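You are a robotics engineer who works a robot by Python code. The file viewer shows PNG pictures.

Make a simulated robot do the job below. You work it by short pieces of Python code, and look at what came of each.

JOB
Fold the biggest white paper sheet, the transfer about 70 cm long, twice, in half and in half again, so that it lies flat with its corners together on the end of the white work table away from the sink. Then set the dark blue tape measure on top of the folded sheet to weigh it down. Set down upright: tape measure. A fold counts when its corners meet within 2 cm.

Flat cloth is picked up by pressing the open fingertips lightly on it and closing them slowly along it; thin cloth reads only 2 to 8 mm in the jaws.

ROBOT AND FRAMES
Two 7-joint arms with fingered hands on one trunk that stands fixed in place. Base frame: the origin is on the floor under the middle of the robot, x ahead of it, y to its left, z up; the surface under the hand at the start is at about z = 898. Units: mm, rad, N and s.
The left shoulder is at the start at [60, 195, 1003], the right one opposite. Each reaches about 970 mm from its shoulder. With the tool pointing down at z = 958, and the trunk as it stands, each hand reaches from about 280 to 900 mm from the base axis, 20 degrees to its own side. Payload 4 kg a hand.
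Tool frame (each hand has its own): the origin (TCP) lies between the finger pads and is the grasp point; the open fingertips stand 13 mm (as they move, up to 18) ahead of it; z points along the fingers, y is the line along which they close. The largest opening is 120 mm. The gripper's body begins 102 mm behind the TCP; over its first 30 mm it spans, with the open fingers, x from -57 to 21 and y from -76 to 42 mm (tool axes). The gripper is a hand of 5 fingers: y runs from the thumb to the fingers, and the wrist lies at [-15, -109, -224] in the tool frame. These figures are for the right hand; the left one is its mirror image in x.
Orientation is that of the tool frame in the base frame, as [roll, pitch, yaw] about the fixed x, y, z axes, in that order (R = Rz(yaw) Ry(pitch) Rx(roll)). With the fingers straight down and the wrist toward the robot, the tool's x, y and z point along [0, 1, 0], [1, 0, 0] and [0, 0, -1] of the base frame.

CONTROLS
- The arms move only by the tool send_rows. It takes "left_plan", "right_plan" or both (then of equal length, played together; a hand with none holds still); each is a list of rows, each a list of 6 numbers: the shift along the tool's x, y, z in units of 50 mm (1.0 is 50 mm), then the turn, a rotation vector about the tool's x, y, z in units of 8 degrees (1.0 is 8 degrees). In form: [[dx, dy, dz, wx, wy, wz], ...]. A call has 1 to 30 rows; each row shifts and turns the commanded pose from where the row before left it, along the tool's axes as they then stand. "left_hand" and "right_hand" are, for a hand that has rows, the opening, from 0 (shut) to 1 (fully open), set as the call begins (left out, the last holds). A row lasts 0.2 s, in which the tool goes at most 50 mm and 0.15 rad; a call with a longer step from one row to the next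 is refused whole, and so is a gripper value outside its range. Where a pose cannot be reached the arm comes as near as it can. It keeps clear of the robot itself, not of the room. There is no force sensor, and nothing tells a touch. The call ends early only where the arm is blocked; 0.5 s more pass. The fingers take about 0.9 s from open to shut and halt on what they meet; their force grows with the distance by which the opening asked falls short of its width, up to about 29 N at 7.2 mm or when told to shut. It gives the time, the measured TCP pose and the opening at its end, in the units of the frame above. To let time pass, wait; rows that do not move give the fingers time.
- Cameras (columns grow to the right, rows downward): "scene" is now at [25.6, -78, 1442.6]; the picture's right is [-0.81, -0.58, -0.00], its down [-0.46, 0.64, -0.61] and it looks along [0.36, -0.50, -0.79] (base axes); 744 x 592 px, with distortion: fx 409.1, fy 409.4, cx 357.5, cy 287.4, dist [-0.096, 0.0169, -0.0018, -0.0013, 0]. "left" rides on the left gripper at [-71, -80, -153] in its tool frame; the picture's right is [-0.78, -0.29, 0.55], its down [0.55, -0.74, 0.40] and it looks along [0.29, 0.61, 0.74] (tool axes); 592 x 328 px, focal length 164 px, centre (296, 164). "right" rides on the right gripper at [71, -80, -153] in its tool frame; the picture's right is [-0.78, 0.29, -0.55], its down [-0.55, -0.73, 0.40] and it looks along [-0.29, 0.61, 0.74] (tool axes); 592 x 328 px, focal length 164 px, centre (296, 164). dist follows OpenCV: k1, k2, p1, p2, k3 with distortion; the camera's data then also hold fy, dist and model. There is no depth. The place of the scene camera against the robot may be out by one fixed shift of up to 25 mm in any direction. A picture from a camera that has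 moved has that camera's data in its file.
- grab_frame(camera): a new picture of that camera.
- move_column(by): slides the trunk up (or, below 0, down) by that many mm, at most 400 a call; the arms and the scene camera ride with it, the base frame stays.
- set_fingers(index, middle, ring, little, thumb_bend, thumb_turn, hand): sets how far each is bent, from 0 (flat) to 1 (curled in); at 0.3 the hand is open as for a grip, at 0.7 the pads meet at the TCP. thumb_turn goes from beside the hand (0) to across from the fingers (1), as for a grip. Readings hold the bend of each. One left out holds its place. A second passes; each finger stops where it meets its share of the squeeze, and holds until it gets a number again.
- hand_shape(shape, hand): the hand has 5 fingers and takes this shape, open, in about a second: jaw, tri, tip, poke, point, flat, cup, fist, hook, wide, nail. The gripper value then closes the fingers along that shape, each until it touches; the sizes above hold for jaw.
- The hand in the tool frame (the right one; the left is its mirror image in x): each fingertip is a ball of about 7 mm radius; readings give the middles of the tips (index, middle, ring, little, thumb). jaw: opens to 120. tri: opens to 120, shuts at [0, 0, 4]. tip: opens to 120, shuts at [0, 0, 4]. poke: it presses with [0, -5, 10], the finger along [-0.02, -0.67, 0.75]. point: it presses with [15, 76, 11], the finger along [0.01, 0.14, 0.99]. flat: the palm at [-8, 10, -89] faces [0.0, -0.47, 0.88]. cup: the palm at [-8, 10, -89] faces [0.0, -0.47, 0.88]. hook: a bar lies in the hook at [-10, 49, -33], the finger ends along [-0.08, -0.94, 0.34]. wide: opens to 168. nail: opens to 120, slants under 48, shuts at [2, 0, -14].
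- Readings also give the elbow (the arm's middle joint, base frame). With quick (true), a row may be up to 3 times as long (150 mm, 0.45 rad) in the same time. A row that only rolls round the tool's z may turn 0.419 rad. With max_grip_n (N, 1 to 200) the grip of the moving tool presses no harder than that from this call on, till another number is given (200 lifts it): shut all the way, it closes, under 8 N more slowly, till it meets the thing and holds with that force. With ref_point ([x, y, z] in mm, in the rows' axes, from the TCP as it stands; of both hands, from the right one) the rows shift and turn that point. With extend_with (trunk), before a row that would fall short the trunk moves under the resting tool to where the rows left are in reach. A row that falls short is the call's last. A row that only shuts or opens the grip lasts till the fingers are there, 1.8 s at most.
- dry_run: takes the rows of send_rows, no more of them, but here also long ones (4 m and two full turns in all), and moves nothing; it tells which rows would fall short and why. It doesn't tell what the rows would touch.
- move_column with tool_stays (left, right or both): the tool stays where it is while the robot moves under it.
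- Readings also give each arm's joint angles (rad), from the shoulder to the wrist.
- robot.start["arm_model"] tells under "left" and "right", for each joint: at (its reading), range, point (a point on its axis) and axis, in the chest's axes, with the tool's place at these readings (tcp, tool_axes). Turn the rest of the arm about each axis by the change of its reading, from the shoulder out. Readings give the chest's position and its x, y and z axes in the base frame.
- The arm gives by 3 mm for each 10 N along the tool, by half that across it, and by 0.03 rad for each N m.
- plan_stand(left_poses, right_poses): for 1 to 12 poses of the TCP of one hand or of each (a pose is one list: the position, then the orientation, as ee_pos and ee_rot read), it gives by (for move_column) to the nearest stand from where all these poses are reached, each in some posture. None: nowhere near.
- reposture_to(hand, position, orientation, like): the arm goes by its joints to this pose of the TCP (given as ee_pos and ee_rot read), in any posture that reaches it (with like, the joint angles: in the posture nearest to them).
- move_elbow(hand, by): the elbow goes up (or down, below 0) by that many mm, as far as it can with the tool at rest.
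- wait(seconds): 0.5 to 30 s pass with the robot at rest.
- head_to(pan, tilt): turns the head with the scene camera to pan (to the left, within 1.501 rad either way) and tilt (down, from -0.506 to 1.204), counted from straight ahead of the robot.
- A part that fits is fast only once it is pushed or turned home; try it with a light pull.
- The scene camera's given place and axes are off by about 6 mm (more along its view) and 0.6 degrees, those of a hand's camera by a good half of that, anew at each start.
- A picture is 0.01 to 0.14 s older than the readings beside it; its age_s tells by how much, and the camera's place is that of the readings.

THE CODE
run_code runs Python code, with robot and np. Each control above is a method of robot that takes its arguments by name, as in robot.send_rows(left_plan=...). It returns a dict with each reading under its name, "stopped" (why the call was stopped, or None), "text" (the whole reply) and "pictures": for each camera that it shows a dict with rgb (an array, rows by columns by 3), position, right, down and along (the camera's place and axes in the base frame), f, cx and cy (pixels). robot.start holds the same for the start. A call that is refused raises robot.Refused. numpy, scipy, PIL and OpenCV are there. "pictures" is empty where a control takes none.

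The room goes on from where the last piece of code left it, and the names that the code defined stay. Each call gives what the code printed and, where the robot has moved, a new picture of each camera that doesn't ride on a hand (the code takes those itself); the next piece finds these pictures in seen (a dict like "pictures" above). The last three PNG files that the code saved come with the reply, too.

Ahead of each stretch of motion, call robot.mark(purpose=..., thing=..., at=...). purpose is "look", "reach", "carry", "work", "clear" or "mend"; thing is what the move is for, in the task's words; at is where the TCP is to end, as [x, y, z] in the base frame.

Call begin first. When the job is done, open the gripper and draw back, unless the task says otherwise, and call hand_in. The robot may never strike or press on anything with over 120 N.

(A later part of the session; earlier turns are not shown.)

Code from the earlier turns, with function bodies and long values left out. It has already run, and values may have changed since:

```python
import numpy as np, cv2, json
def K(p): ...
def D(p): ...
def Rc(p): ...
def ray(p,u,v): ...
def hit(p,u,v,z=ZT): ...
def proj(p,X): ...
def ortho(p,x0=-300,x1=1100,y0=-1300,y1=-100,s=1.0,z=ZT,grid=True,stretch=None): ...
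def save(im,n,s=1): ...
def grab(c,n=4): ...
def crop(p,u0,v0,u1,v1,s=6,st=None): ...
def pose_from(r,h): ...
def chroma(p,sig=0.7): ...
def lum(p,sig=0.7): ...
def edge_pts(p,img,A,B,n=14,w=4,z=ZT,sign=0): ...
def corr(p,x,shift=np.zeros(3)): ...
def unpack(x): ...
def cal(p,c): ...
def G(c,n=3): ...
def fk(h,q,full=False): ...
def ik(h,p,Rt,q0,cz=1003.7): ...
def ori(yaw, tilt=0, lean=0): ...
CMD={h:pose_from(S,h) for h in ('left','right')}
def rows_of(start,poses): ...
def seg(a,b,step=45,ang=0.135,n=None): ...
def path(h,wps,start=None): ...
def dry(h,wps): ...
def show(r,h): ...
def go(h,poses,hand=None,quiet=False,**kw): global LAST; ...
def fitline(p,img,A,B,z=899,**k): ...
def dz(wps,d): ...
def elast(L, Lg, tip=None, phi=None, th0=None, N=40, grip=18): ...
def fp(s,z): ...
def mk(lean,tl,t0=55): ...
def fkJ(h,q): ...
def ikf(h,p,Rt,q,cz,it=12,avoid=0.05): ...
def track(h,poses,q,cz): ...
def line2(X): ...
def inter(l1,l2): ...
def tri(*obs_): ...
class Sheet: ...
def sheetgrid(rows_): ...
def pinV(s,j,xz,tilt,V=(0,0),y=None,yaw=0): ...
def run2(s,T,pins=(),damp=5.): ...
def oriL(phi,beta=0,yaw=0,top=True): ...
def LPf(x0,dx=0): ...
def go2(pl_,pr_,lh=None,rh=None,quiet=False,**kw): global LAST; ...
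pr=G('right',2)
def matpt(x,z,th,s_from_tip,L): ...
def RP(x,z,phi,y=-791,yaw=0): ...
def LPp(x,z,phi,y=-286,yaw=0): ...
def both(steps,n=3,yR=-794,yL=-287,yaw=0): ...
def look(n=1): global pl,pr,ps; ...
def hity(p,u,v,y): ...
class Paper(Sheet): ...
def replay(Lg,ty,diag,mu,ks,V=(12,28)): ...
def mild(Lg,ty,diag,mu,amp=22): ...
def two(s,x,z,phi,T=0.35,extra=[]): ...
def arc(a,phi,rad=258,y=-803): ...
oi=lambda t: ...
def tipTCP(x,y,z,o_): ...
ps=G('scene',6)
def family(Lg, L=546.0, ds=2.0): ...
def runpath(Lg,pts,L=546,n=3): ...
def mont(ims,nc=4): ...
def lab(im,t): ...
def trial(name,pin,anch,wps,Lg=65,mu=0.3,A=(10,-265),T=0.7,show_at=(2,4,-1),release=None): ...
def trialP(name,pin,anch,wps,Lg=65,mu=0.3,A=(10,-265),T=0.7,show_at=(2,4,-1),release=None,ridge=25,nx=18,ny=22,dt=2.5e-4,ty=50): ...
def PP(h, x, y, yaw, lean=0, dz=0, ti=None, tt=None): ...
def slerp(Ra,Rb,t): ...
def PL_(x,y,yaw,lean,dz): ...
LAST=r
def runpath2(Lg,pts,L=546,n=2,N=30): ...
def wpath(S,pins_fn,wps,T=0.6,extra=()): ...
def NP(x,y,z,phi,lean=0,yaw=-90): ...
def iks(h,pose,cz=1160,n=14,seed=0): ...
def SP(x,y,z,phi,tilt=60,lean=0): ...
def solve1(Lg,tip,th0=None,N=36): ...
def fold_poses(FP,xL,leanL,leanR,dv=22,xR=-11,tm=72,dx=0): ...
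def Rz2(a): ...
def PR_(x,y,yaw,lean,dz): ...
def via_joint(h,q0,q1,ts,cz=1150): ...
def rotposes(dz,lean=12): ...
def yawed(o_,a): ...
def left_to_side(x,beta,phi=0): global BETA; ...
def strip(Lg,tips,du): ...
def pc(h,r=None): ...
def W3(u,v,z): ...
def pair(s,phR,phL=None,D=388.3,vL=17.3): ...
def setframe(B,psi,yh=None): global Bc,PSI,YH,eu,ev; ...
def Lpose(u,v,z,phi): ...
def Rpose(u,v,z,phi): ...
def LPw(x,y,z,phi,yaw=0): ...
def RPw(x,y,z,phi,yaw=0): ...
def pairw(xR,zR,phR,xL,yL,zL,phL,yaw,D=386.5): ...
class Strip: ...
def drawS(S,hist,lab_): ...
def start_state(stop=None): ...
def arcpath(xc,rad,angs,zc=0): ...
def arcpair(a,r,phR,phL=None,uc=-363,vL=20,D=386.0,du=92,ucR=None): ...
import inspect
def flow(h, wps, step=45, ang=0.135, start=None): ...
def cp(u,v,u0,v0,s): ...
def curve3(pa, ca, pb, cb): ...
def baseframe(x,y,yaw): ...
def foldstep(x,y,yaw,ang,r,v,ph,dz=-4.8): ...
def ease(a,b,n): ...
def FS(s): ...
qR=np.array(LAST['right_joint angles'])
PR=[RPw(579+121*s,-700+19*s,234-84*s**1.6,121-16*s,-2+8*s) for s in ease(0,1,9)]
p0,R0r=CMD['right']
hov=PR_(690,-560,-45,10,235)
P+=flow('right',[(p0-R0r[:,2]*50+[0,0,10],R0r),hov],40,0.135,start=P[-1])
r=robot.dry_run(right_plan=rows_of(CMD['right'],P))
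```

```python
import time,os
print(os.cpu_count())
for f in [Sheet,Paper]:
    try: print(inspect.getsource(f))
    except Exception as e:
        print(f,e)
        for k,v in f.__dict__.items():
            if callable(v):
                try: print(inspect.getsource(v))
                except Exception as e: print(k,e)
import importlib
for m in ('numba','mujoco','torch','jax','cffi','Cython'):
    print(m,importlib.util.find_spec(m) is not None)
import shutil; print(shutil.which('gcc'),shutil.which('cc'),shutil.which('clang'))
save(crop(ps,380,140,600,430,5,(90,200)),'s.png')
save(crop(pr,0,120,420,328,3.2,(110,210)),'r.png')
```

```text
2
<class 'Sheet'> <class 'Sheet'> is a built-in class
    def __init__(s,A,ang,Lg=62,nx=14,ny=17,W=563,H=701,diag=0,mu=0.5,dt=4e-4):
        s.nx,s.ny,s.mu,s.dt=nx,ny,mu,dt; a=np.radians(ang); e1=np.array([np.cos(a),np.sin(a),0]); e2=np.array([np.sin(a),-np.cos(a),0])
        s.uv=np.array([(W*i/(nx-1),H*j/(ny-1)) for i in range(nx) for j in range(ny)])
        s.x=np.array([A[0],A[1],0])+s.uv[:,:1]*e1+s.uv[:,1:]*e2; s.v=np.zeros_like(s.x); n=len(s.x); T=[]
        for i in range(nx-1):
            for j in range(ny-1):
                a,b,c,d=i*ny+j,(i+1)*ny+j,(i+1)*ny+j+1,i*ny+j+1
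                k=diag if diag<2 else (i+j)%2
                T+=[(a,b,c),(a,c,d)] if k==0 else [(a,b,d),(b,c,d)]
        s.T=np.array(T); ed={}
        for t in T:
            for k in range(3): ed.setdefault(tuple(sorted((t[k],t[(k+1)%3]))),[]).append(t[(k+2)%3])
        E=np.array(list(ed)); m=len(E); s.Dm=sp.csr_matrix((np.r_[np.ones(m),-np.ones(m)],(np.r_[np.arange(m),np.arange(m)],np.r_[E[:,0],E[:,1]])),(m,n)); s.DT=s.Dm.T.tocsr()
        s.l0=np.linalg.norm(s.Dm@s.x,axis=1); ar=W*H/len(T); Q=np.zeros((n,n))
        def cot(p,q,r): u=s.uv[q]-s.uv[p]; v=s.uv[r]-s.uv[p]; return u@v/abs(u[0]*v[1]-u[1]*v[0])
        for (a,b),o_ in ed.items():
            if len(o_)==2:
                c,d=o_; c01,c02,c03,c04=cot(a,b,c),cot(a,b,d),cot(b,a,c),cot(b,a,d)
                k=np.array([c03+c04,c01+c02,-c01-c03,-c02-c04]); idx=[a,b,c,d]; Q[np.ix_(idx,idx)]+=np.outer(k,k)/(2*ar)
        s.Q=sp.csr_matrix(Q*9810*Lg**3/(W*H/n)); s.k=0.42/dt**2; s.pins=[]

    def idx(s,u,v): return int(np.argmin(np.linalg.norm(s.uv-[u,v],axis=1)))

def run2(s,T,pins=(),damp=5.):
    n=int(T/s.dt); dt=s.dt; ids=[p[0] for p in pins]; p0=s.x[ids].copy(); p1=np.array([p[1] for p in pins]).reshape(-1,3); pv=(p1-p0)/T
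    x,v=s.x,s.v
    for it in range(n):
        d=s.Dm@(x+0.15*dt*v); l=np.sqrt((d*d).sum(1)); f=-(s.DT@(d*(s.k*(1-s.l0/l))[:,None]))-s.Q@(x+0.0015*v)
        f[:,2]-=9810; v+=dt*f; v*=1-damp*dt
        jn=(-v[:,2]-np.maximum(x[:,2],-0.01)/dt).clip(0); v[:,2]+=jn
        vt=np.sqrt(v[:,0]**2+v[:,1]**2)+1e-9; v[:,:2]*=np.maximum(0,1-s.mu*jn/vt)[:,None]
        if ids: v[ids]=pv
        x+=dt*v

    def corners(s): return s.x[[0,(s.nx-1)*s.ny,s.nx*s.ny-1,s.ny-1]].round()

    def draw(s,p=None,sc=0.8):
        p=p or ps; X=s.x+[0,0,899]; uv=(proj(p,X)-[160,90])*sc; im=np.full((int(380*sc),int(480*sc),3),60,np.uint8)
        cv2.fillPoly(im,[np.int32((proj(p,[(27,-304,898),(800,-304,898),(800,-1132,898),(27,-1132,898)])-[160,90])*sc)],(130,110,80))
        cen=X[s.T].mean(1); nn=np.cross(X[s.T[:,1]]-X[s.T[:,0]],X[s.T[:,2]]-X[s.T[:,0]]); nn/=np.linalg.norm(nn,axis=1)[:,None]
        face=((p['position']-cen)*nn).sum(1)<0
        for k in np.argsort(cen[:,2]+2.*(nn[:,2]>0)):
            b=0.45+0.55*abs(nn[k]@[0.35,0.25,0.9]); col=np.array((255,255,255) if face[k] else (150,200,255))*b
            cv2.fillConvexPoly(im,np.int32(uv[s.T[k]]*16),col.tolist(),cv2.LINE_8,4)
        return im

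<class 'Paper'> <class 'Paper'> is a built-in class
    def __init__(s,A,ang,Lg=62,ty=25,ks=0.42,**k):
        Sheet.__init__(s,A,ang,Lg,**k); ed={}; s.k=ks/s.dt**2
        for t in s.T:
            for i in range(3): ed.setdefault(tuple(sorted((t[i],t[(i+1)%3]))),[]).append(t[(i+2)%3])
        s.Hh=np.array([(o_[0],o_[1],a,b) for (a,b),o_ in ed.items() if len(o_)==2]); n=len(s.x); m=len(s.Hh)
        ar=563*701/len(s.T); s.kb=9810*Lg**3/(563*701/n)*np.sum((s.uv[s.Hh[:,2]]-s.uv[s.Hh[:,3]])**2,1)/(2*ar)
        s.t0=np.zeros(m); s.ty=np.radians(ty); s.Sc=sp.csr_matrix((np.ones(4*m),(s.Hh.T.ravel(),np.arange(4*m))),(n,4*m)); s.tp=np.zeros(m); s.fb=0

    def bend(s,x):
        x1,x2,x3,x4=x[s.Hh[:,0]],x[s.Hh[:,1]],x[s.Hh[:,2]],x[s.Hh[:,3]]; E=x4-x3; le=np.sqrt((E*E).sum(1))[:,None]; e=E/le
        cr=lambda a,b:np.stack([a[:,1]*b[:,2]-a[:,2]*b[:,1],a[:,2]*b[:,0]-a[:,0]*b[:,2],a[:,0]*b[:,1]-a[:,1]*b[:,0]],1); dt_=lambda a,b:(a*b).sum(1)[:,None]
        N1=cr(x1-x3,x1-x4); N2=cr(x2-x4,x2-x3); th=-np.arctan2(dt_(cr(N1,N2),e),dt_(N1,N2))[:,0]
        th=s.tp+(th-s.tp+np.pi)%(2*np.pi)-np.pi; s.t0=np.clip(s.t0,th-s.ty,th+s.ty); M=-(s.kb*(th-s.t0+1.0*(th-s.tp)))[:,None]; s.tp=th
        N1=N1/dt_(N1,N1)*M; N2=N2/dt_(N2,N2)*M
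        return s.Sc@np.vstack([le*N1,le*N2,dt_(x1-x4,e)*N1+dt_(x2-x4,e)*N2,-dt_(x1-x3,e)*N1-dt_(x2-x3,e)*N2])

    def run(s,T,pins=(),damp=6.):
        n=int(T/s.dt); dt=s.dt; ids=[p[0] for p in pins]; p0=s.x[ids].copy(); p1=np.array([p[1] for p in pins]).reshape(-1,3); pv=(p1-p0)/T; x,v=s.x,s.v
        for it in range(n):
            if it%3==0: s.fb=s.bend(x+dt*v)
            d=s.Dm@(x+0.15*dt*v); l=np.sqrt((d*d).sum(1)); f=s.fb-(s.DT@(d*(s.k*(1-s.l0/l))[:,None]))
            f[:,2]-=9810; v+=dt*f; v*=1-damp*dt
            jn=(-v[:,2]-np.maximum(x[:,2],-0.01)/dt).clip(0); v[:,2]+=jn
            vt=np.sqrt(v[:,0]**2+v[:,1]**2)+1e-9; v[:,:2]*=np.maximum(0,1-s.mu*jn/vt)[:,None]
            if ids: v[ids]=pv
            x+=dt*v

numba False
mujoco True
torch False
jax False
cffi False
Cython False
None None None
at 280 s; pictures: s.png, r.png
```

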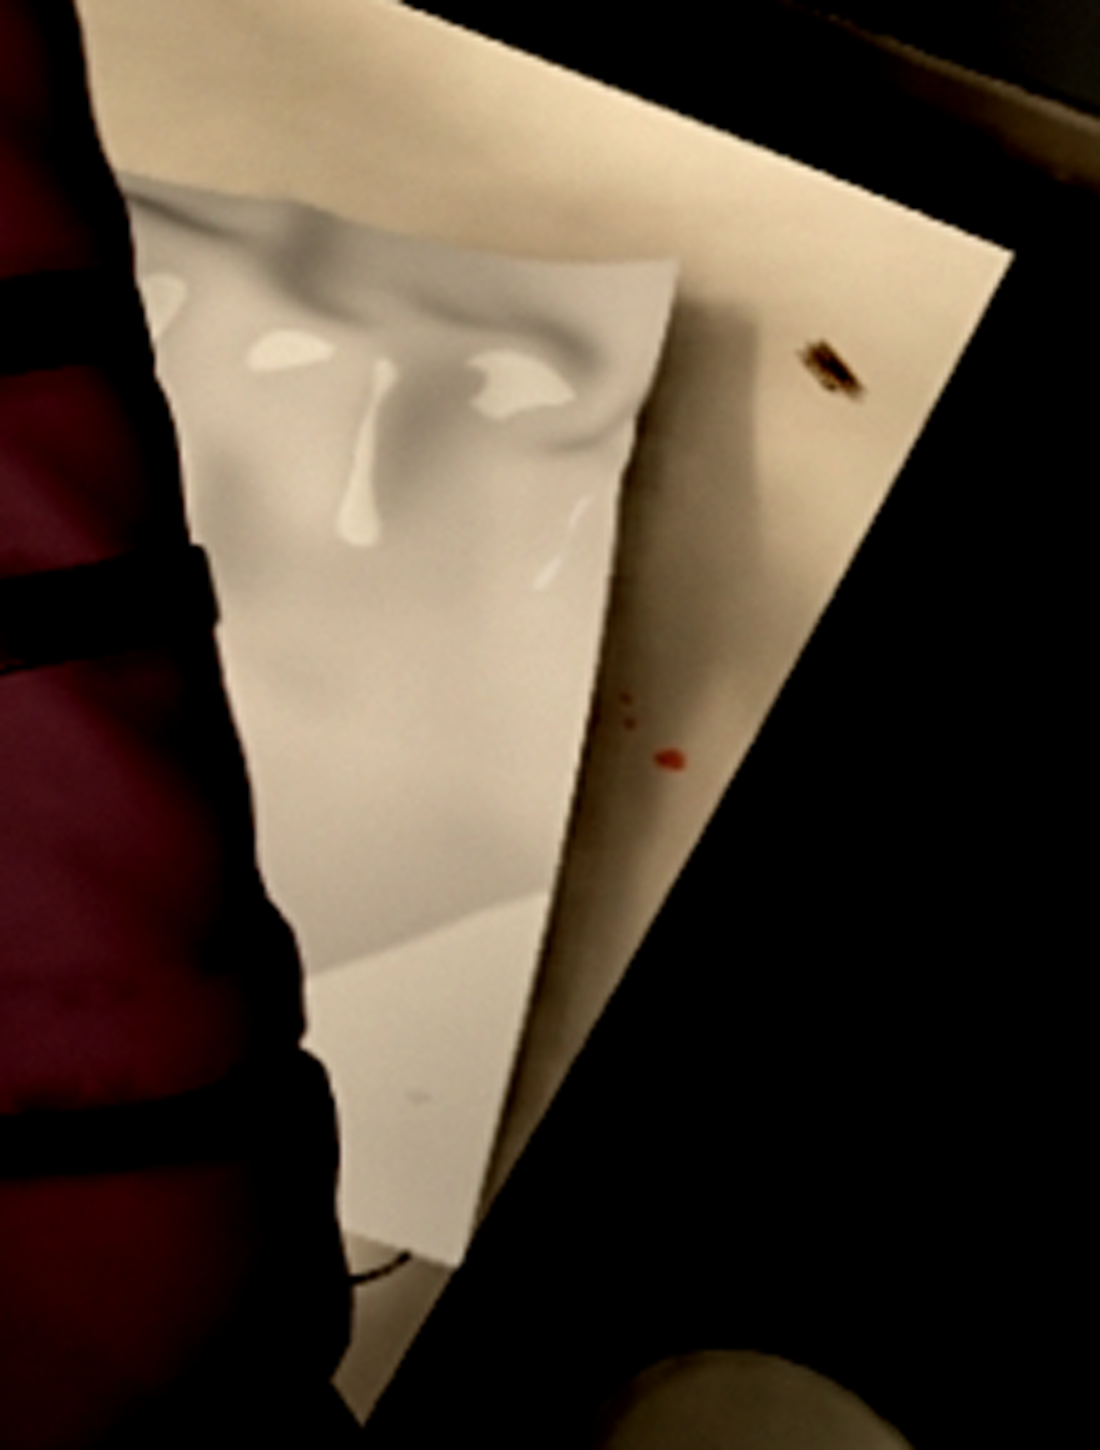

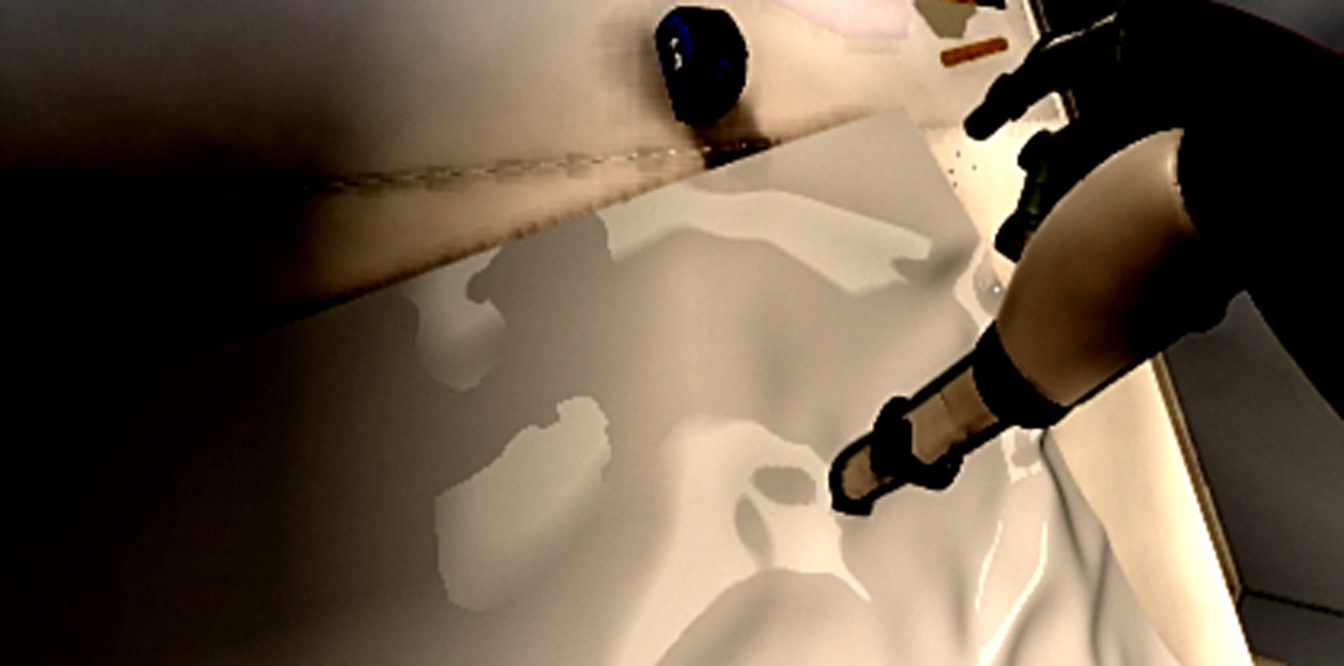

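```python
import scipy.linalg as sla
def cr(a,b): return np.stack([a[:,1]*b[:,2]-a[:,2]*b[:,1],a[:,2]*b[:,0]-a[:,0]*b[:,2],a[:,0]*b[:,1]-a[:,1]*b[:,0]],1)
def dt_(a,b): return np.einsum('ij,ij->i',a,b)
class Shell:
    # lengths mm, weight per area 1; u along the long side from corner A, v across from the near edge
    def __init__(s,A=(0,-310),yaw=0,Lg=140,nu=21,nv=17,ty=50,sm=3.,mu=0.25,diag=0,L=701,W=563):
        s.nu,s.nv,s.mu,s.L,s.W=nu,nv,mu,L,W; s.uv=np.array([(L*i/(nu-1),W*j/(nv-1)) for i in range(nu) for j in range(nv)])
        s.x=np.c_[np.array(A)+(s.uv*[1,-1])@Rz2(yaw).T,np.zeros(len(s.uv))]; s.v=np.zeros_like(s.x); n=s.n=len(s.x); T=[]
        for i in range(nu-1):
            for j in range(nv-1):
                a,b,c,d=i*nv+j,(i+1)*nv+j,(i+1)*nv+j+1,i*nv+j+1; k=diag if diag<2 else (i+j)%2
                T+=[(a,b,c),(a,c,d)] if k==0 else [(a,b,d),(b,c,d)]
        s.T=np.array(T); ed={}
        for t in T:
            for k in range(3): ed.setdefault(tuple(sorted((t[k],t[(k+1)%3]))),[]).append(t[(k+2)%3])
        s.E=np.array(list(ed)); s.l0=np.linalg.norm(s.uv[s.E[:,0]]-s.uv[s.E[:,1]],axis=1); ar=L*W/len(T)
        s.w=np.bincount(s.T.ravel(),minlength=n)*ar/3; s.H=np.array([(o[0],o[1],a,b) for (a,b),o in ed.items() if len(o)==2]); s.B=Lg**3
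        s.kb=s.B*np.sum((s.uv[s.H[:,2]]-s.uv[s.H[:,3]])**2,1)/(2*ar); s.ks=s.B*sm; s.t0=np.zeros(len(s.H)); s.tp=s.t0.copy(); s.ty=np.radians(ty)
        s.bw=3*(2*nv+2)+2; s.iH=s.ix(s.H); s.iE=s.ix(s.E); s.kc=2*2*ar*10; s.N=s.w.copy(); s.fl=np.zeros(n); s.pins={}; s.pf={}; s.tools=[]
        b=np.array([(a,c,3-a-c) for a in range(4) for c in range(4-a)])/3*0.9+0.1/3; s.sT=np.repeat(s.T,len(b),0); s.sb=np.tile(b,(len(T),1))
    def ix(s,V):
        d=(3*V[:,:,None]+np.arange(3)).reshape(len(V),-1); I=d[:,:,None]+0*d[:,None,:]; J=I.transpose(0,2,1); m=(I>=J).ravel()
        return d,m,((I-J)*(3*s.n)+J).ravel()[m]
    def bary(s,u,v):
        P=s.uv[s.T]; M=np.linalg.inv(np.concatenate([P.transpose(0,2,1),np.ones((len(P),1,3))],1)); b=M@[u,v,1]; k=np.argmax(b.min(1)); return s.T[k],b[k]
    def at(s,u,v): t,b=s.bary(u,v); return b@s.x[t]
    def pin(s,name,u,v,p=None,k=3e4):
        t,b=s.bary(u,v); s.pins[name]=[t,b,np.array(b@s.x[t] if p is None else p,float),np.ones(3)*k]
    def en(s,x,xp,x0,dt,grad=False):
        n=s.n; m=s.w/9810/dt**2; r=x-xp; r0=x-x0; cd=s.w/9810/dt*5; E=0.5*m@dt_(r,r)+0.5*cd@dt_(r0,r0)+s.w@x[:,2]
        d=x[s.E[:,0]]-x[s.E[:,1]]; l=np.sqrt(dt_(d,d)); E+=0.5*s.ks*np.sum((l-s.l0)**2)
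        x1,x2,x3,x4=x[s.H[:,0]],x[s.H[:,1]],x[s.H[:,2]],x[s.H[:,3]]; Ev=x4-x3; le=np.sqrt(dt_(Ev,Ev)); e=Ev/le[:,None]
        N1=cr(x1-x3,x1-x4); N2=cr(x2-x4,x2-x3); th=-np.arctan2(dt_(cr(N1,N2),e),dt_(N1,N2)); th=s.tp+(th-s.tp+np.pi)%(2*np.pi)-np.pi; a=th-s.t0; ae=np.clip(a,-s.ty,s.ty)
        ov=np.sign(th)*np.clip(np.abs(th)-3.1,0,None); E+=s.kb@(ae*a-0.5*ae*ae+10*ov*ov)
        pen=np.minimum(x[:,2]-s.fl,0); E+=0.5*s.kc*pen@pen; ut=np.sqrt(r0[:,0]**2+r0[:,1]**2+0.0009); E+=s.mu*s.N@ut
        for t,b,p,k in s.pins.values(): q=b@x[t]-p; E+=0.5*(k*q)@q
        ct=[]
        if s.tools:
            P=np.einsum('ij,ijk->ik',s.cb,x[s.cT])
            for (c0,c1,rad) in s.tools:
                ax=c1-c0; tt=np.clip((P-c0)@ax/(ax@ax+1e-9),0,1); dv=P-c0-tt[:,None]*ax; ds=np.sqrt(dt_(dv,dv)); k=np.where(ds<rad)[0]; E+=0.5*4e4*np.sum((rad-ds[k])**2); ct.append((k,dv[k]/ds[k,None],rad-ds[k]))
        if not grad: return E
        g=m[:,None]*r+cd[:,None]*r0; g[:,2]+=s.w+s.kc*pen; g[:,:2]+=(s.mu*s.N/ut)[:,None]*r0[:,:2]; g=g.ravel(); sz=(s.bw+1)*3*n
        u=d/l[:,None]; f=(s.ks*(l-s.l0))[:,None]*u; g+=np.bincount(s.iE[0].ravel(),np.c_[f,-f].ravel(),3*n)
        uu=u[:,:,None]*u[:,None,:]; K=s.ks*(uu+np.clip(1-s.l0/l,0,None)[:,None,None]*(np.eye(3)-uu)); K=np.block([[K,-K],[-K,K]]); Hb=np.bincount(s.iE[2],K.ravel()[s.iE[1]],sz)
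        N1=N1/dt_(N1,N1)[:,None]; N2=N2/dt_(N2,N2)[:,None]; c=lambda a_:dt_(a_,e)[:,None]
        J=np.c_[le[:,None]*N1,le[:,None]*N2,c(x1-x4)*N1+c(x2-x4)*N2,-c(x1-x3)*N1-c(x2-x3)*N2]
        g+=np.bincount(s.iH[0].ravel(),(J*(s.kb*(ae+20*ov))[:,None]).ravel(),3*n); kk=s.kb*(np.where(np.abs(a)>s.ty,0.5,1)+20*(ov!=0))
        Hb+=np.bincount(s.iH[2],((J*kk[:,None])[:,:,None]*J[:,None,:]).ravel()[s.iH[1]],sz)
        for nm,(t,b,p,k) in s.pins.items():
            q=b@x[t]-p; ii=s.ix(t[None]); g[ii[0][0]]+=np.outer(b,k*q).ravel(); np.add.at(Hb,ii[2],np.kron(np.outer(b,b),np.diag(k)).ravel()[ii[1]]); s.pf[nm]=k*q/(s.L*s.W)
        s.tf=np.zeros(3)
        for k,nn,pe in ct:
            if len(k):
                Jc=(s.cb[k][:,:,None]*nn[:,None,:]).reshape(len(k),9); ii=s.ix(s.cT[k]); g-=np.bincount(ii[0].ravel(),(Jc*4e4*pe[:,None]).ravel(),3*n); np.add.at(Hb,ii[2],(4e4*Jc[:,:,None]*Jc[:,None,:]).ravel()[ii[1]]); s.tf-=4e4*pe@nn/(s.L*s.W)
        Hb=Hb.reshape(s.bw+1,-1); D=np.repeat((m+cd)[:,None],3,1); D[:,2]+=s.kc*(x[:,2]<s.fl+1e-4); fr=s.mu*s.N/ut; tx,ty_=r0[:,0]/ut,r0[:,1]/ut
        D[:,0]+=fr*(1-0.8*tx*tx); D[:,1]+=fr*(1-0.8*ty_*ty_); Hb[1,0::3]-=fr*0.8*tx*ty_; Hb[0]+=D.ravel(); s.th=th
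        return E,g,Hb
    def step(s,dt=0.04,it=8):
        x0=s.x.copy(); xp=x0+dt*s.v; x=x0+0.8*dt*s.v; x[:,2]=np.maximum(x[:,2],np.minimum(x0[:,2],s.fl))
        if s.tools:
            P=np.einsum('ij,ijk->ik',s.sb,x0[s.sT]); k=np.zeros(len(P),bool)
            for c0,c1,rad in s.tools: k|=np.linalg.norm(P-(c0+c1)/2,axis=1)<np.linalg.norm(c1-c0)/2+rad+35
            s.cT,s.cb=s.sT[k],s.sb[k]
        for k in range(it):
            E,g,Hb=s.en(x,xp,x0,dt,True); dx=-sla.solveh_banded(Hb,g,lower=True,overwrite_ab=True,check_finite=False).reshape(-1,3); a=min(1,12/np.abs(dx).max())
            if k>=2 or s.tools:
                while a>0.02 and s.en(x+a*dx,xp,x0,dt)>E+2e5: a*=0.5
            x=x+a*dx
            if np.abs(dx).max()<0.03: break
        s.en(x,xp,x0,dt,True); s.tp=s.th; s.t0=np.clip(s.t0,s.th-s.ty,s.th+s.ty); s.v=(x-x0)/dt; s.x=x; s.N=0.5*s.N-0.5*s.kc*np.minimum(x[:,2]-s.fl,0)
    def corners(s): return s.x[[0,(s.nu-1)*s.nv,s.n-1,s.nv-1]].round()
    def draw(s,txt=''):
        im=np.full((300,400,3),40,np.uint8); az,el=np.radians(-25),np.radians(28)
        r=np.array([-np.cos(az),np.sin(az),0]); f=np.array([-np.sin(az)*np.cos(el),-np.cos(az)*np.cos(el),-np.sin(el)]); dn=np.cross(f,r); X=s.x-[400,-590,60]; uv=np.c_[-(X@r),X@dn]*0.42+[200,170]
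        nn=cr(X[s.T[:,1]]-X[s.T[:,0]],X[s.T[:,2]]-X[s.T[:,0]]); nn/=np.linalg.norm(nn,axis=1)[:,None]; cen=X[s.T].mean(1)+np.outer(nn[:,2]>0,[0,0,12])
        for k in np.argsort(-(cen@f)):
            b=0.35+0.65*abs(nn[k]@[-0.5,0.3,0.8]); col=np.array((255,255,255) if nn[k]@f>0 else (150,200,255))*b; cv2.fillConvexPoly(im,np.int32(uv[s.T[k]]*16),col.tolist(),cv2.LINE_8,4)
        X=s.x.reshape(s.nu,s.nv,3); im2=np.full((170,400,3),20,np.uint8)
        for j,col in ((0,(255,80,80)),(s.nv//2,(80,255,80)),(s.nv-1,(90,140,255))): cv2.polylines(im2,[np.int32(np.c_[X[:,j,0]*0.42+35,163-X[:,j,2]*0.42]*16)],False,col,1,cv2.LINE_AA,4)
        cv2.putText(im,txt,(4,14),0,0.45,(255,255,0),1); return np.vstack([im,im2])
def grid(ims,c=4):
    ims=list(ims)+[ims[0]*0]*(-len(ims)%c); return np.vstack([np.hstack(ims[i:i+c]) for i in range(0,len(ims),c)])
def grip(s,nm,u,v,p,phi,yaw=0,km=600):
    s.pin(nm,u,v,p); f=np.radians(phi); e=np.r_[Rz2(yaw)@[np.cos(f),0],-np.sin(f)]; s.pin(nm+'m',u+16,v,np.array(p)+16*e,km)
t0=time.time(); S=Shell(A=(0,-310)); S.pin('t',500,20); S.pin('i',635,20); ims=[]
for k in range(1,161):
    a=np.radians(177*k/160); grip(S,'R',17,330,[350-333*np.cos(a),-640,(333-40*np.sin(a/2)**2*np.sin(a))*np.sin(a)],min(125,32+np.degrees(a)*0.9)); S.step()
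    if k%20==0: ims.append(S.draw('%d'%np.degrees(a))); print(k,S.corners()[[0,3]].tolist(),S.pf['t'].round(2),S.pf['i'].round(2),(S.pf['R']+S.pf['Rm']).round(2))
print(time.time()-t0); save(grid(ims),'m.png')
```

```text
20 [[16.0, -309.0, 93.0], [32.0, -870.0, 138.0]] [-0.13 -0.06 -0.  ] [-0.13 -0.04 -0.  ] [ 0.34  0.19 -0.44]
40 [[75.0, -310.0, 209.0], [110.0, -870.0, 249.0]] [-0.13 -0.09 -0.  ] [-0.13 -0.06 -0.  ] [ 0.13  0.19 -0.49]
60 [[162.0, -312.0, 281.0], [239.0, -868.0, 323.0]] [-0.05 -0.19 -0.  ] [-0.05  0.05 -0.  ] [-0.06  0.14 -0.41]
80 [[281.0, -313.0, 320.0], [385.0, -866.0, 331.0]] [ 0.01 -0.27 -0.  ] [-0.    0.15 -0.  ] [-0.18  0.15 -0.28]
100 [[425.0, -311.0, 313.0], [516.0, -866.0, 283.0]] [ 0.03 -0.29 -0.  ] [ 0.02  0.15 -0.  ] [-0.22  0.17 -0.16]
120 [[556.0, -309.0, 254.0], [617.0, -866.0, 202.0]] [ 0.06 -0.3  -0.  ] [ 0.05  0.14 -0.  ] [-0.19  0.2  -0.07]
140 [[649.0, -307.0, 149.0], [677.0, -867.0, 105.0]] [ 0.07 -0.31 -0.01] [ 0.06  0.13 -0.  ] [-0.12  0.24 -0.01]
160 [[686.0, -306.0, 9.0], [698.0, -869.0, -0.0]] [ 0.09 -0.32 -0.02] [ 0.08  0.1  -0.  ] [-0.04  0.29  0.01]
7.090991973876953
at 280 s; pictures: m.png
```

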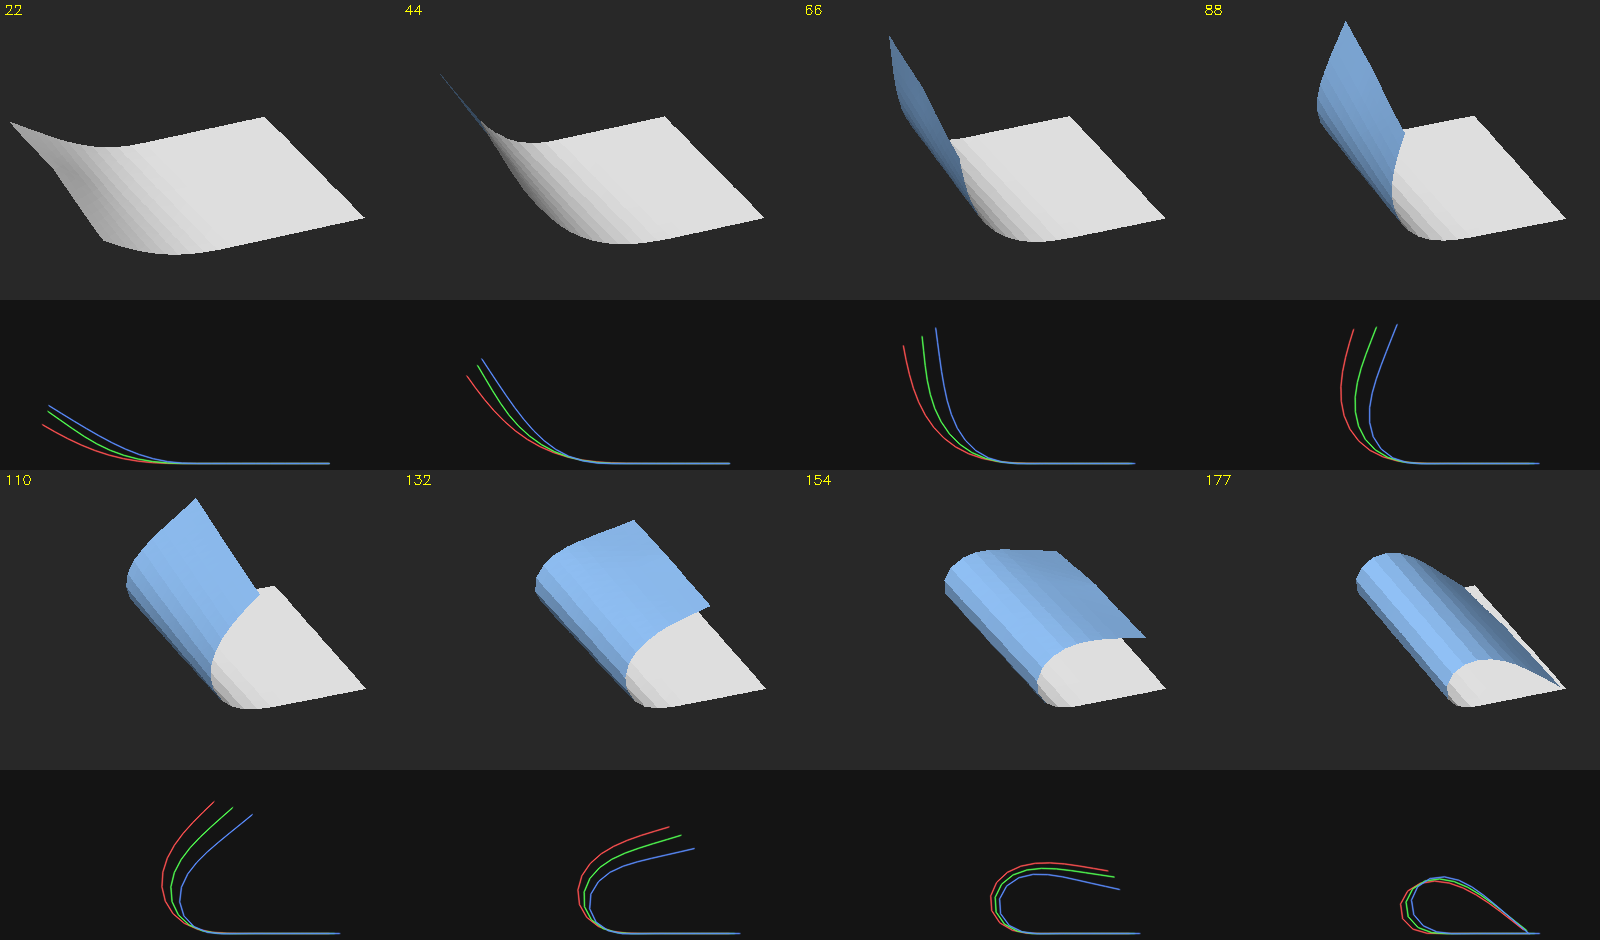

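```python
cam=np.array([35.,-73,683])
def app(X): s_=683/(683-X[:,2]); return cam[:2]+(X[:,:2]-cam[:2])*s_[:,None]
OBS=[[(900,-332),(700,-305),(600,-297),(565,-299),(553,-307),(570,-327),(600,-337),(900,-387),(1030,-413)],
     [(560,-296),(480,-318),(430,-340),(400,-365),(380,-410),(395,-437),(600,-448),(770,-465),(800,-470)],
     [(560,-296),(500,-308),(473,-330),(500,-385),(560,-445),(630,-467),(700,-415),(810,-355)]]
def plotapp(S,obs,txt):
    im=np.full((170,400,3),20,np.uint8); X=S.x.reshape(S.nu,S.nv,3)[:,0]; f=lambda a:np.int32(np.c_[(np.array(a)[:,0]-330)*0.53,(-np.array(a)[:,1]-230)*0.53]*16)
    cv2.polylines(im,[f(app(X))],False,(255,80,80),1,cv2.LINE_AA,4); cv2.polylines(im,[f(obs)],False,(255,255,255),1,cv2.LINE_AA,4); return np.vstack([S.draw(txt),im])
def basepins(S,B,yaw):
    for nm,(u,v) in dict(t=(465,22),i=(600,22),c=(660,540)).items(): S.pin(nm,u,v,np.r_[np.array(B)+Rz2(yaw)@[u-701,-v],0],np.array([3e4,3e4,3e4 if nm!='c' else 0]))
def replay(km=600,**kw):
    B=np.array([867,-322.]); S=Shell(A=B-Rz2(-6.5)@[701,0],yaw=-6.5,**kw); basepins(S,B,-6.5); out=[]
    for k in range(1,61):
        s_=k/60; a=np.radians(116.6*s_); r=333-18*s_; grip(S,'R',17,390,np.r_[B+Rz2(-6.5)@[-350-r*np.cos(a),-390+8*s_],r*np.sin(a)],min(112,32+116*s_),-6.5,km)
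        a=np.radians(120*s_); r=239+3*s_; grip(S,'L',111,17,np.r_[B+Rz2(-6.5)@[-350-50*s_-r*np.cos(a),-17+8*s_],r*np.sin(a)],125*s_,-6.5,km); S.step()
    del S.pins['L'],S.pins['Lm']
    for k in range(35): S.step()
    out.append(plotapp(S,OBS[0],str(kw)))
    for k in range(1,56):
        s_=min(1,k/40); basepins(S,B+s_*np.array([-139,54]),-6.5+16.5*s_); grip(S,'R',17,390,np.array([616,-678,282])+s_*np.array([-37,-22,-48]),112+9*s_,0,km); S.step()
    out.append(plotapp(S,OBS[1],''))
    for k in range(1,56):
        s_=min(1,k/40); basepins(S,(728,-268),10+s_); grip(S,'R',17,390,[579+121*s_,-700+18*s_,234-84*s_**1.6],121-16*s_,5,km); S.step()
    out.append(plotapp(S,OBS[2],'')); del S.pins['R'],S.pins['Rm']
    for k in range(60): S.step()
    out.append(plotapp(S,OBS[2],'released')); return out
ims=[]
for kw in [dict(Lg=80),dict(Lg=110),dict(Lg=140)]: ims+=replay(**kw)
save(grid(ims),'m.png')
```

```text
at 280 s; pictures: m.png
```

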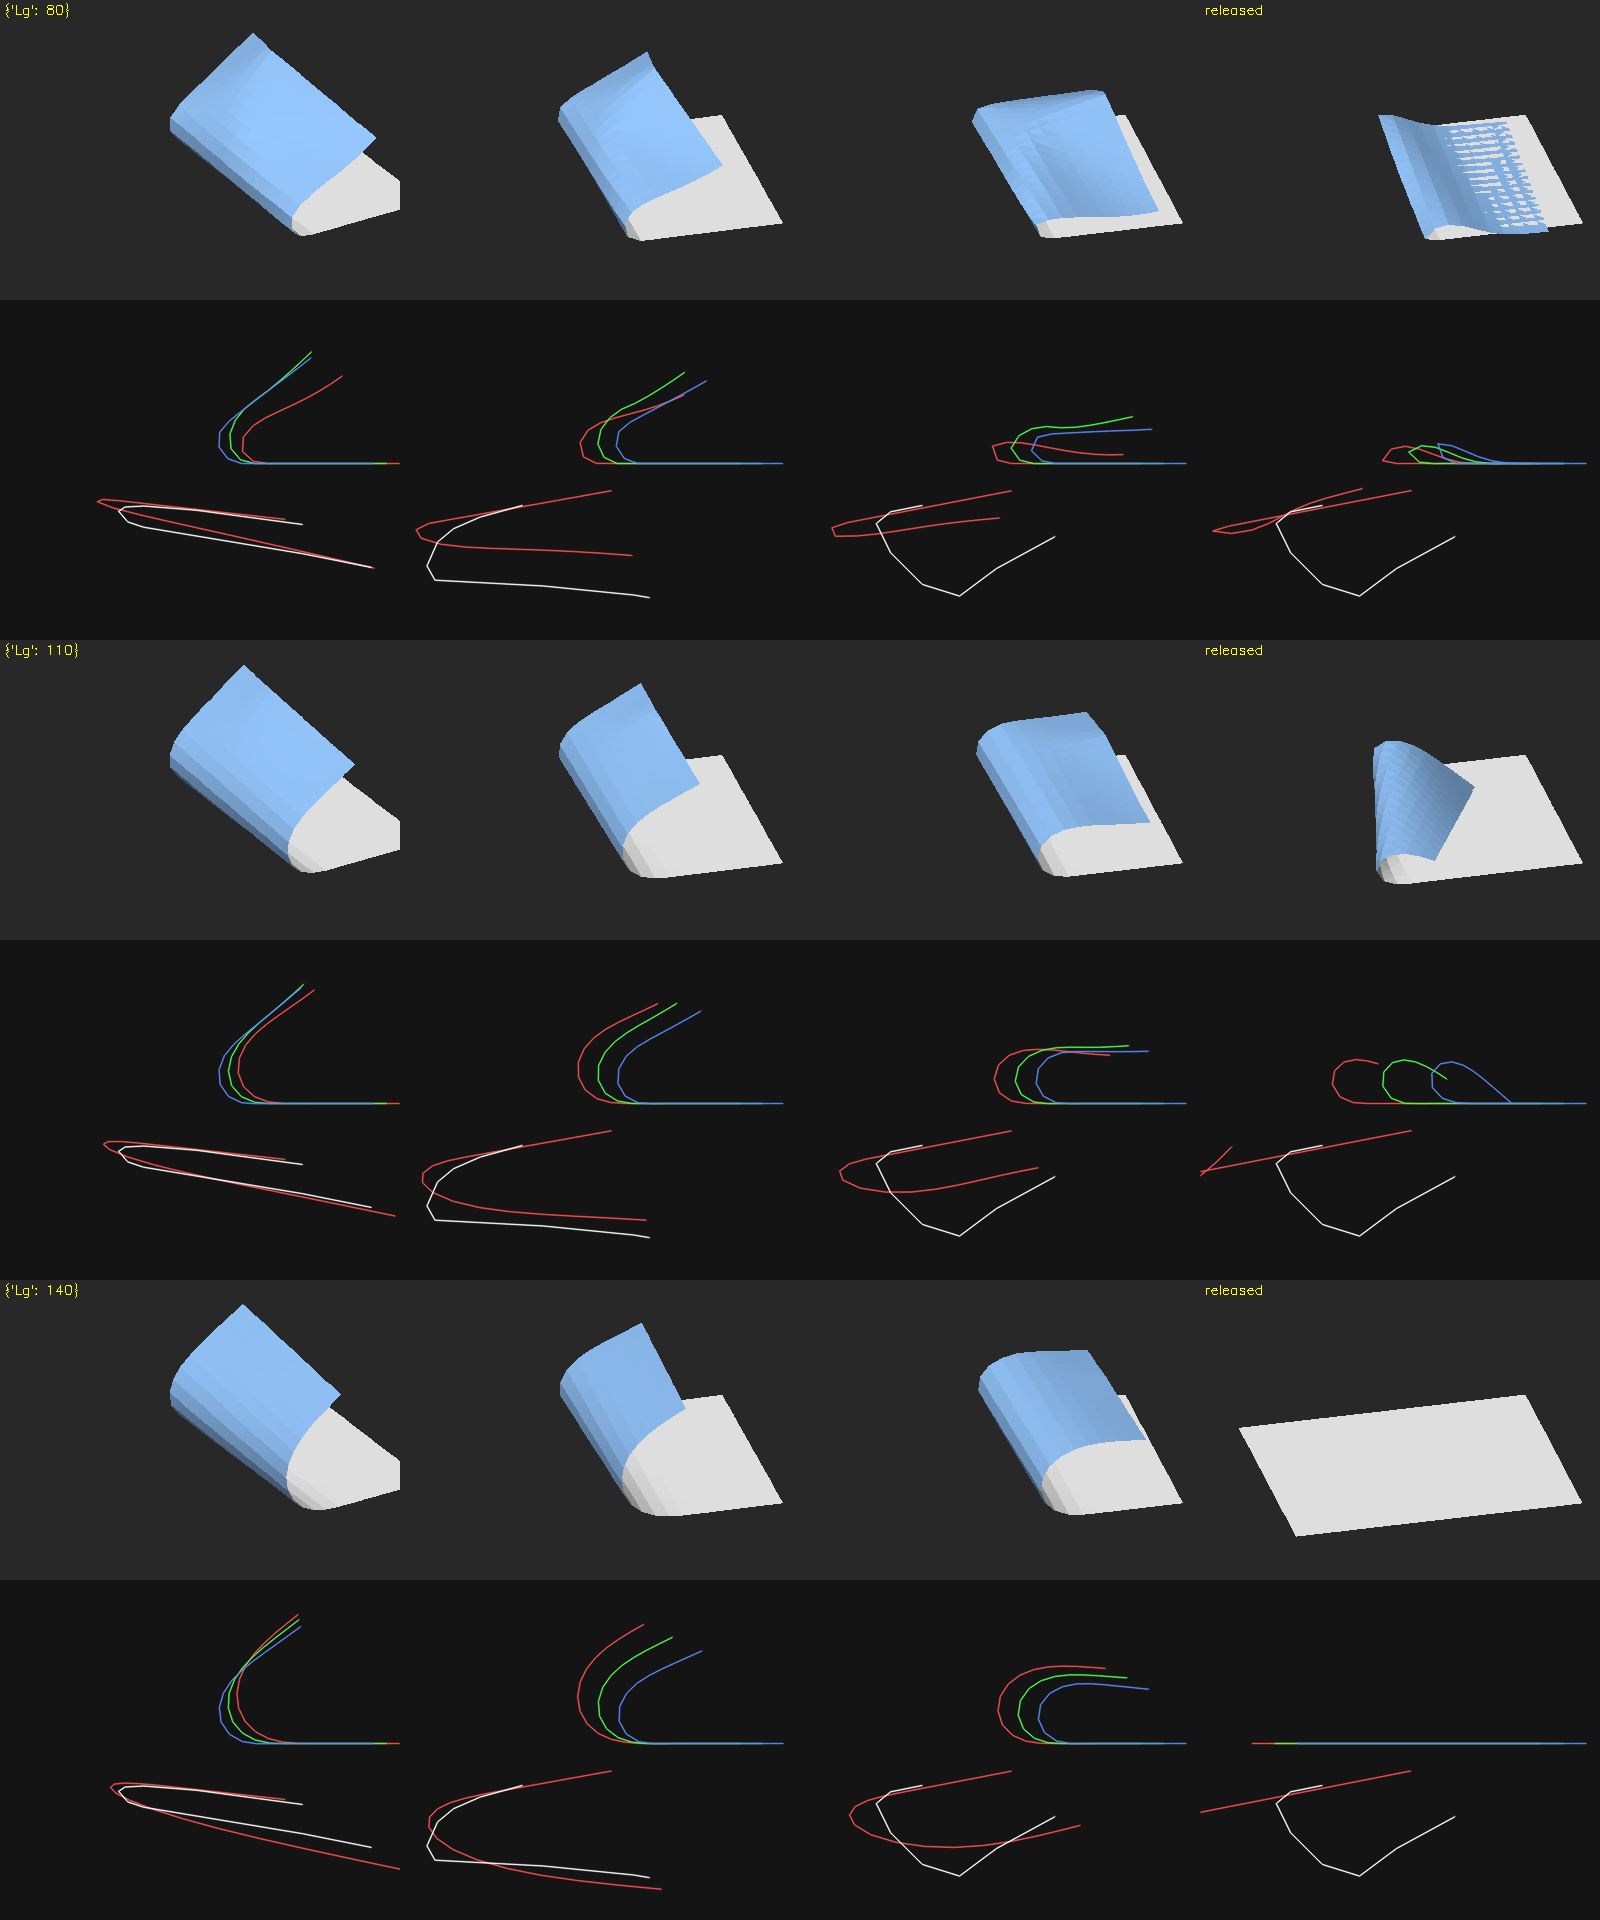

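```python
ims=[]
for kw in [dict(km=6e4,Lg=120),dict(km=6e4,Lg=120,diag=1,sm=30),dict(km=6e4,Lg=120,diag=2,sm=30,nu=17,nv=13)]: ims+=replay(**kw)
save(grid(ims),'m.png')
```

```text
at 280 s; pictures: m.png
```

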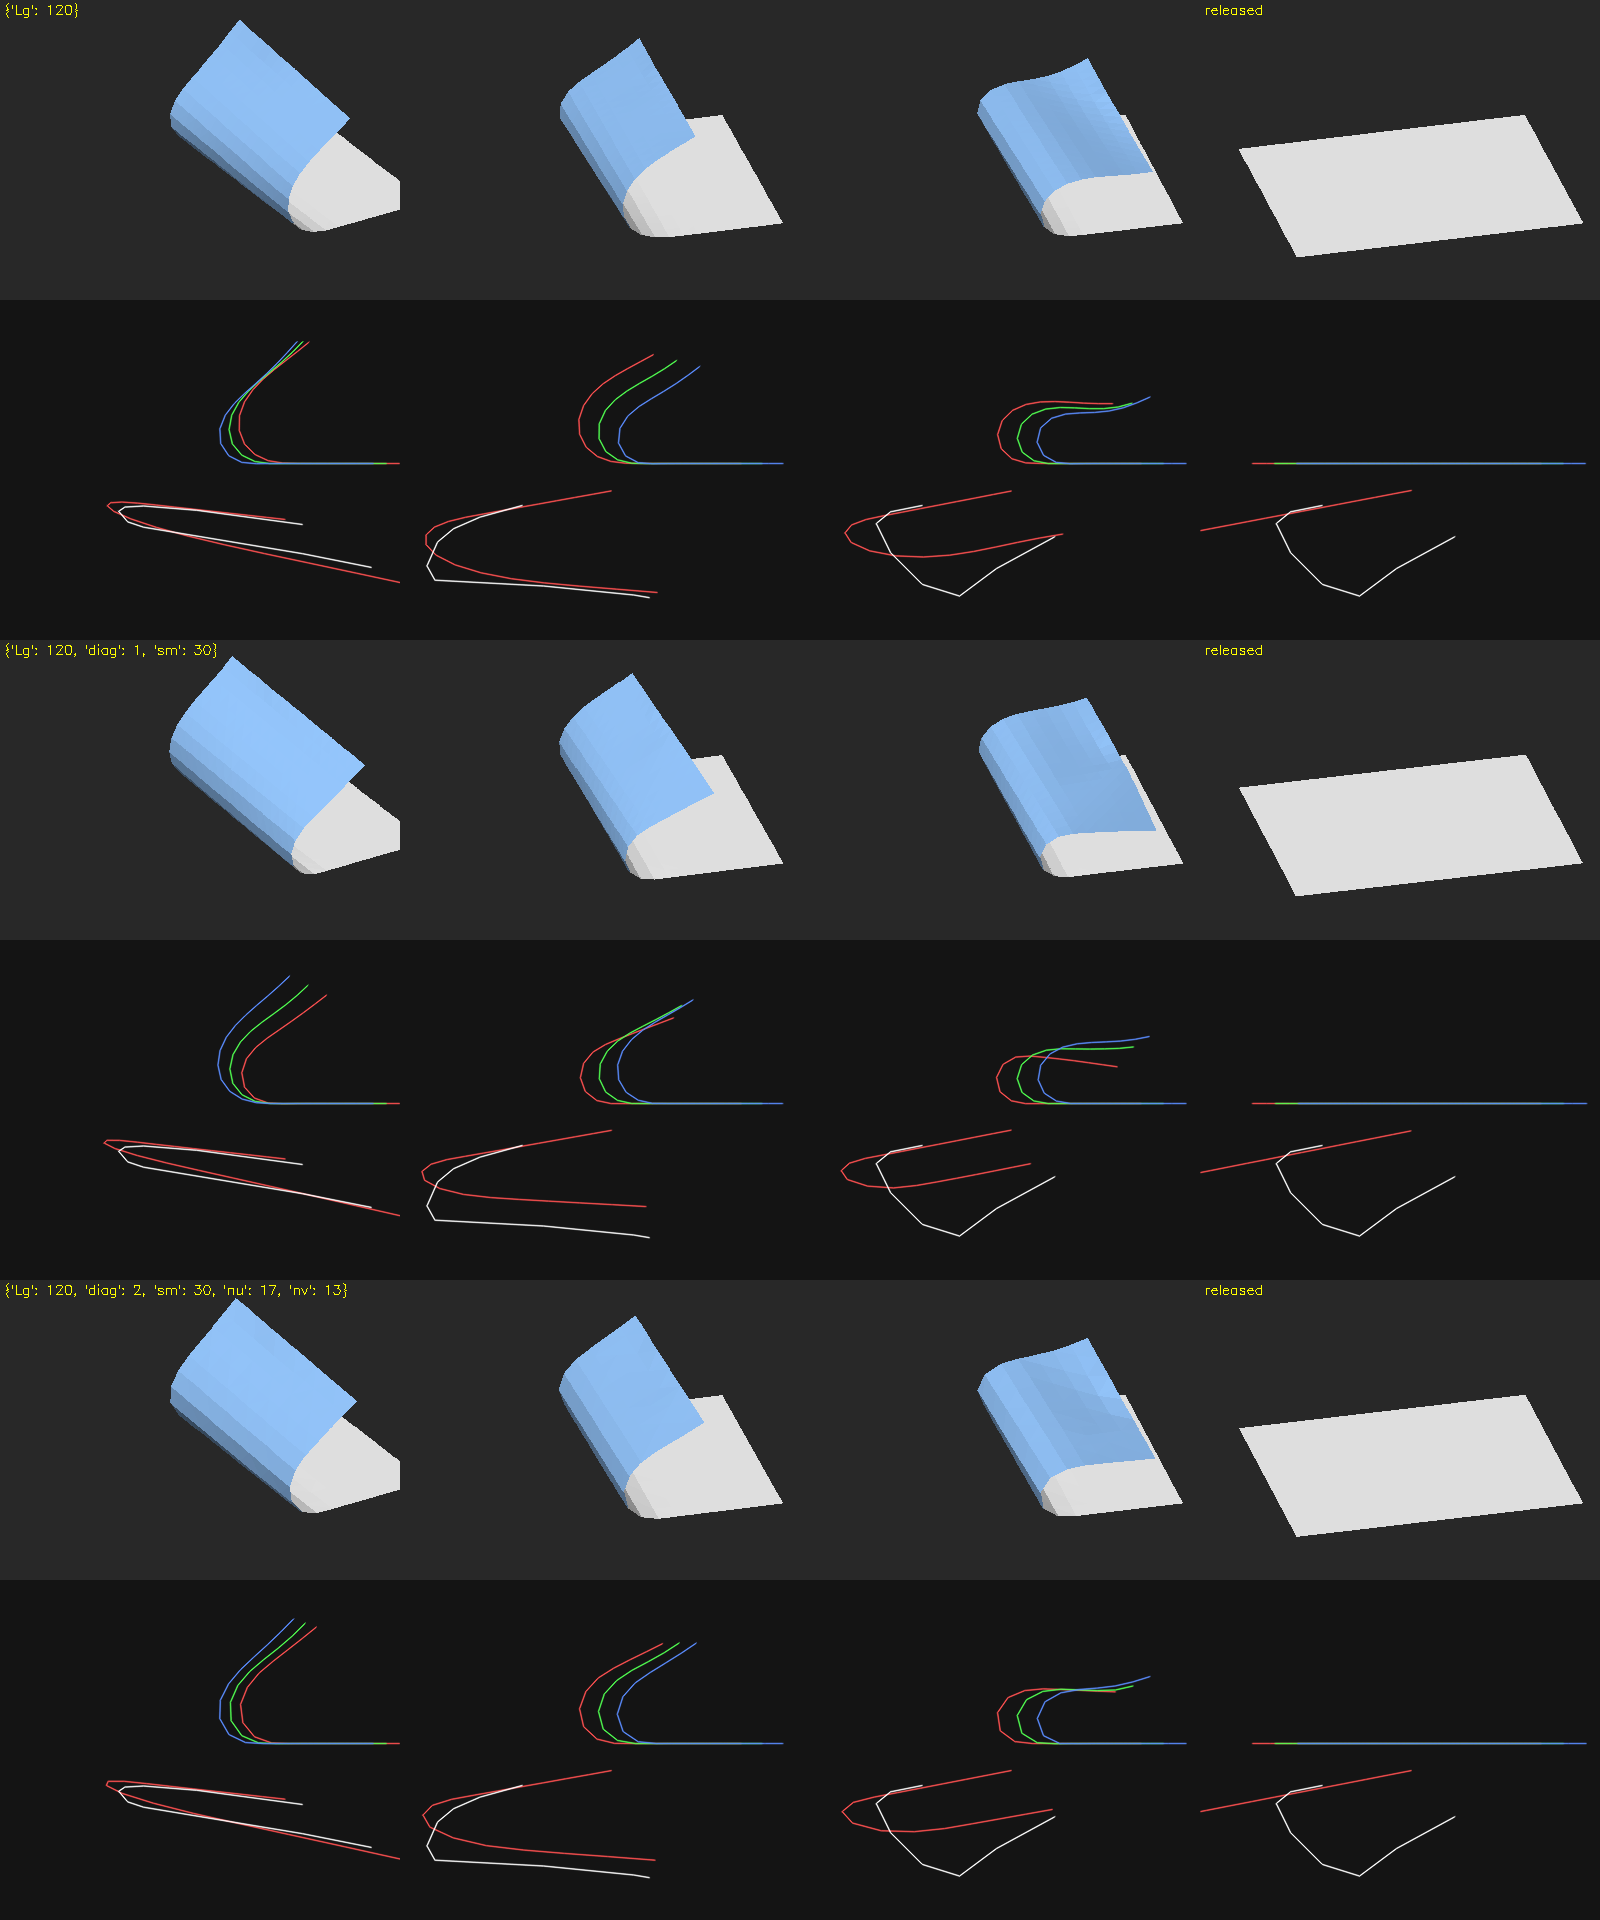

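```python
def dent(S,lines,w=22):
    # rest angles from creases: (p0,p1,deg), valley > 0
    z=np.zeros(S.n)
    for p0,p1,a in lines:
        p0=np.array(p0,float); d=np.array(p1)-p0; L=np.linalg.norm(d); d/=L; nn=np.array([-d[1],d[0]]); q=(S.uv-p0)@nn; z=0.001*0.5*np.sqrt(q*q+w*w*0.3)*np.radians(a)
        x=np.c_[S.uv*[1,-1],z]; x1,x2,x3,x4=[x[S.H[:,i]] for i in range(4)]; e=x4-x3; e/=np.linalg.norm(e,axis=1)[:,None]; N1=cr(x1-x3,x1-x4); N2=cr(x2-x4,x2-x3); th=-np.arctan2(dt_(cr(N1,N2),e),dt_(N1,N2))*1000
        t=(S.uv[S.H[:,2:]].mean(1)-p0)@d; S.t0+=th*np.clip(np.minimum(t+40,L+40-t)/60,0,1)
class Dented(Shell):
    lines=[]
    def __init__(s,*a,**k): Shell0.__init__(s,*a,**k); dent(s,Dented.lines)
Shell0=Shell; Shell=Dented
ims=[]
for ln,kw in [([((150,490),(560,490),45),((230,0),(370,563),35)],dict(km=2e4,Lg=125,ty=40)),([((150,480),(560,480),-45),((230,0),(370,563),35)],dict(km=2e4,Lg=125,ty=40)),([((150,480),(560,480),-30),((230,0),(370,563),35)],dict(km=2e4,Lg=150,ty=20,nu=17,nv=13))]:
    Dented.lines=ln; ims+=replay(**kw)
Shell=Shell0
save(grid(ims),'m.png')
```

```text
at 280 s; pictures: m.png
```

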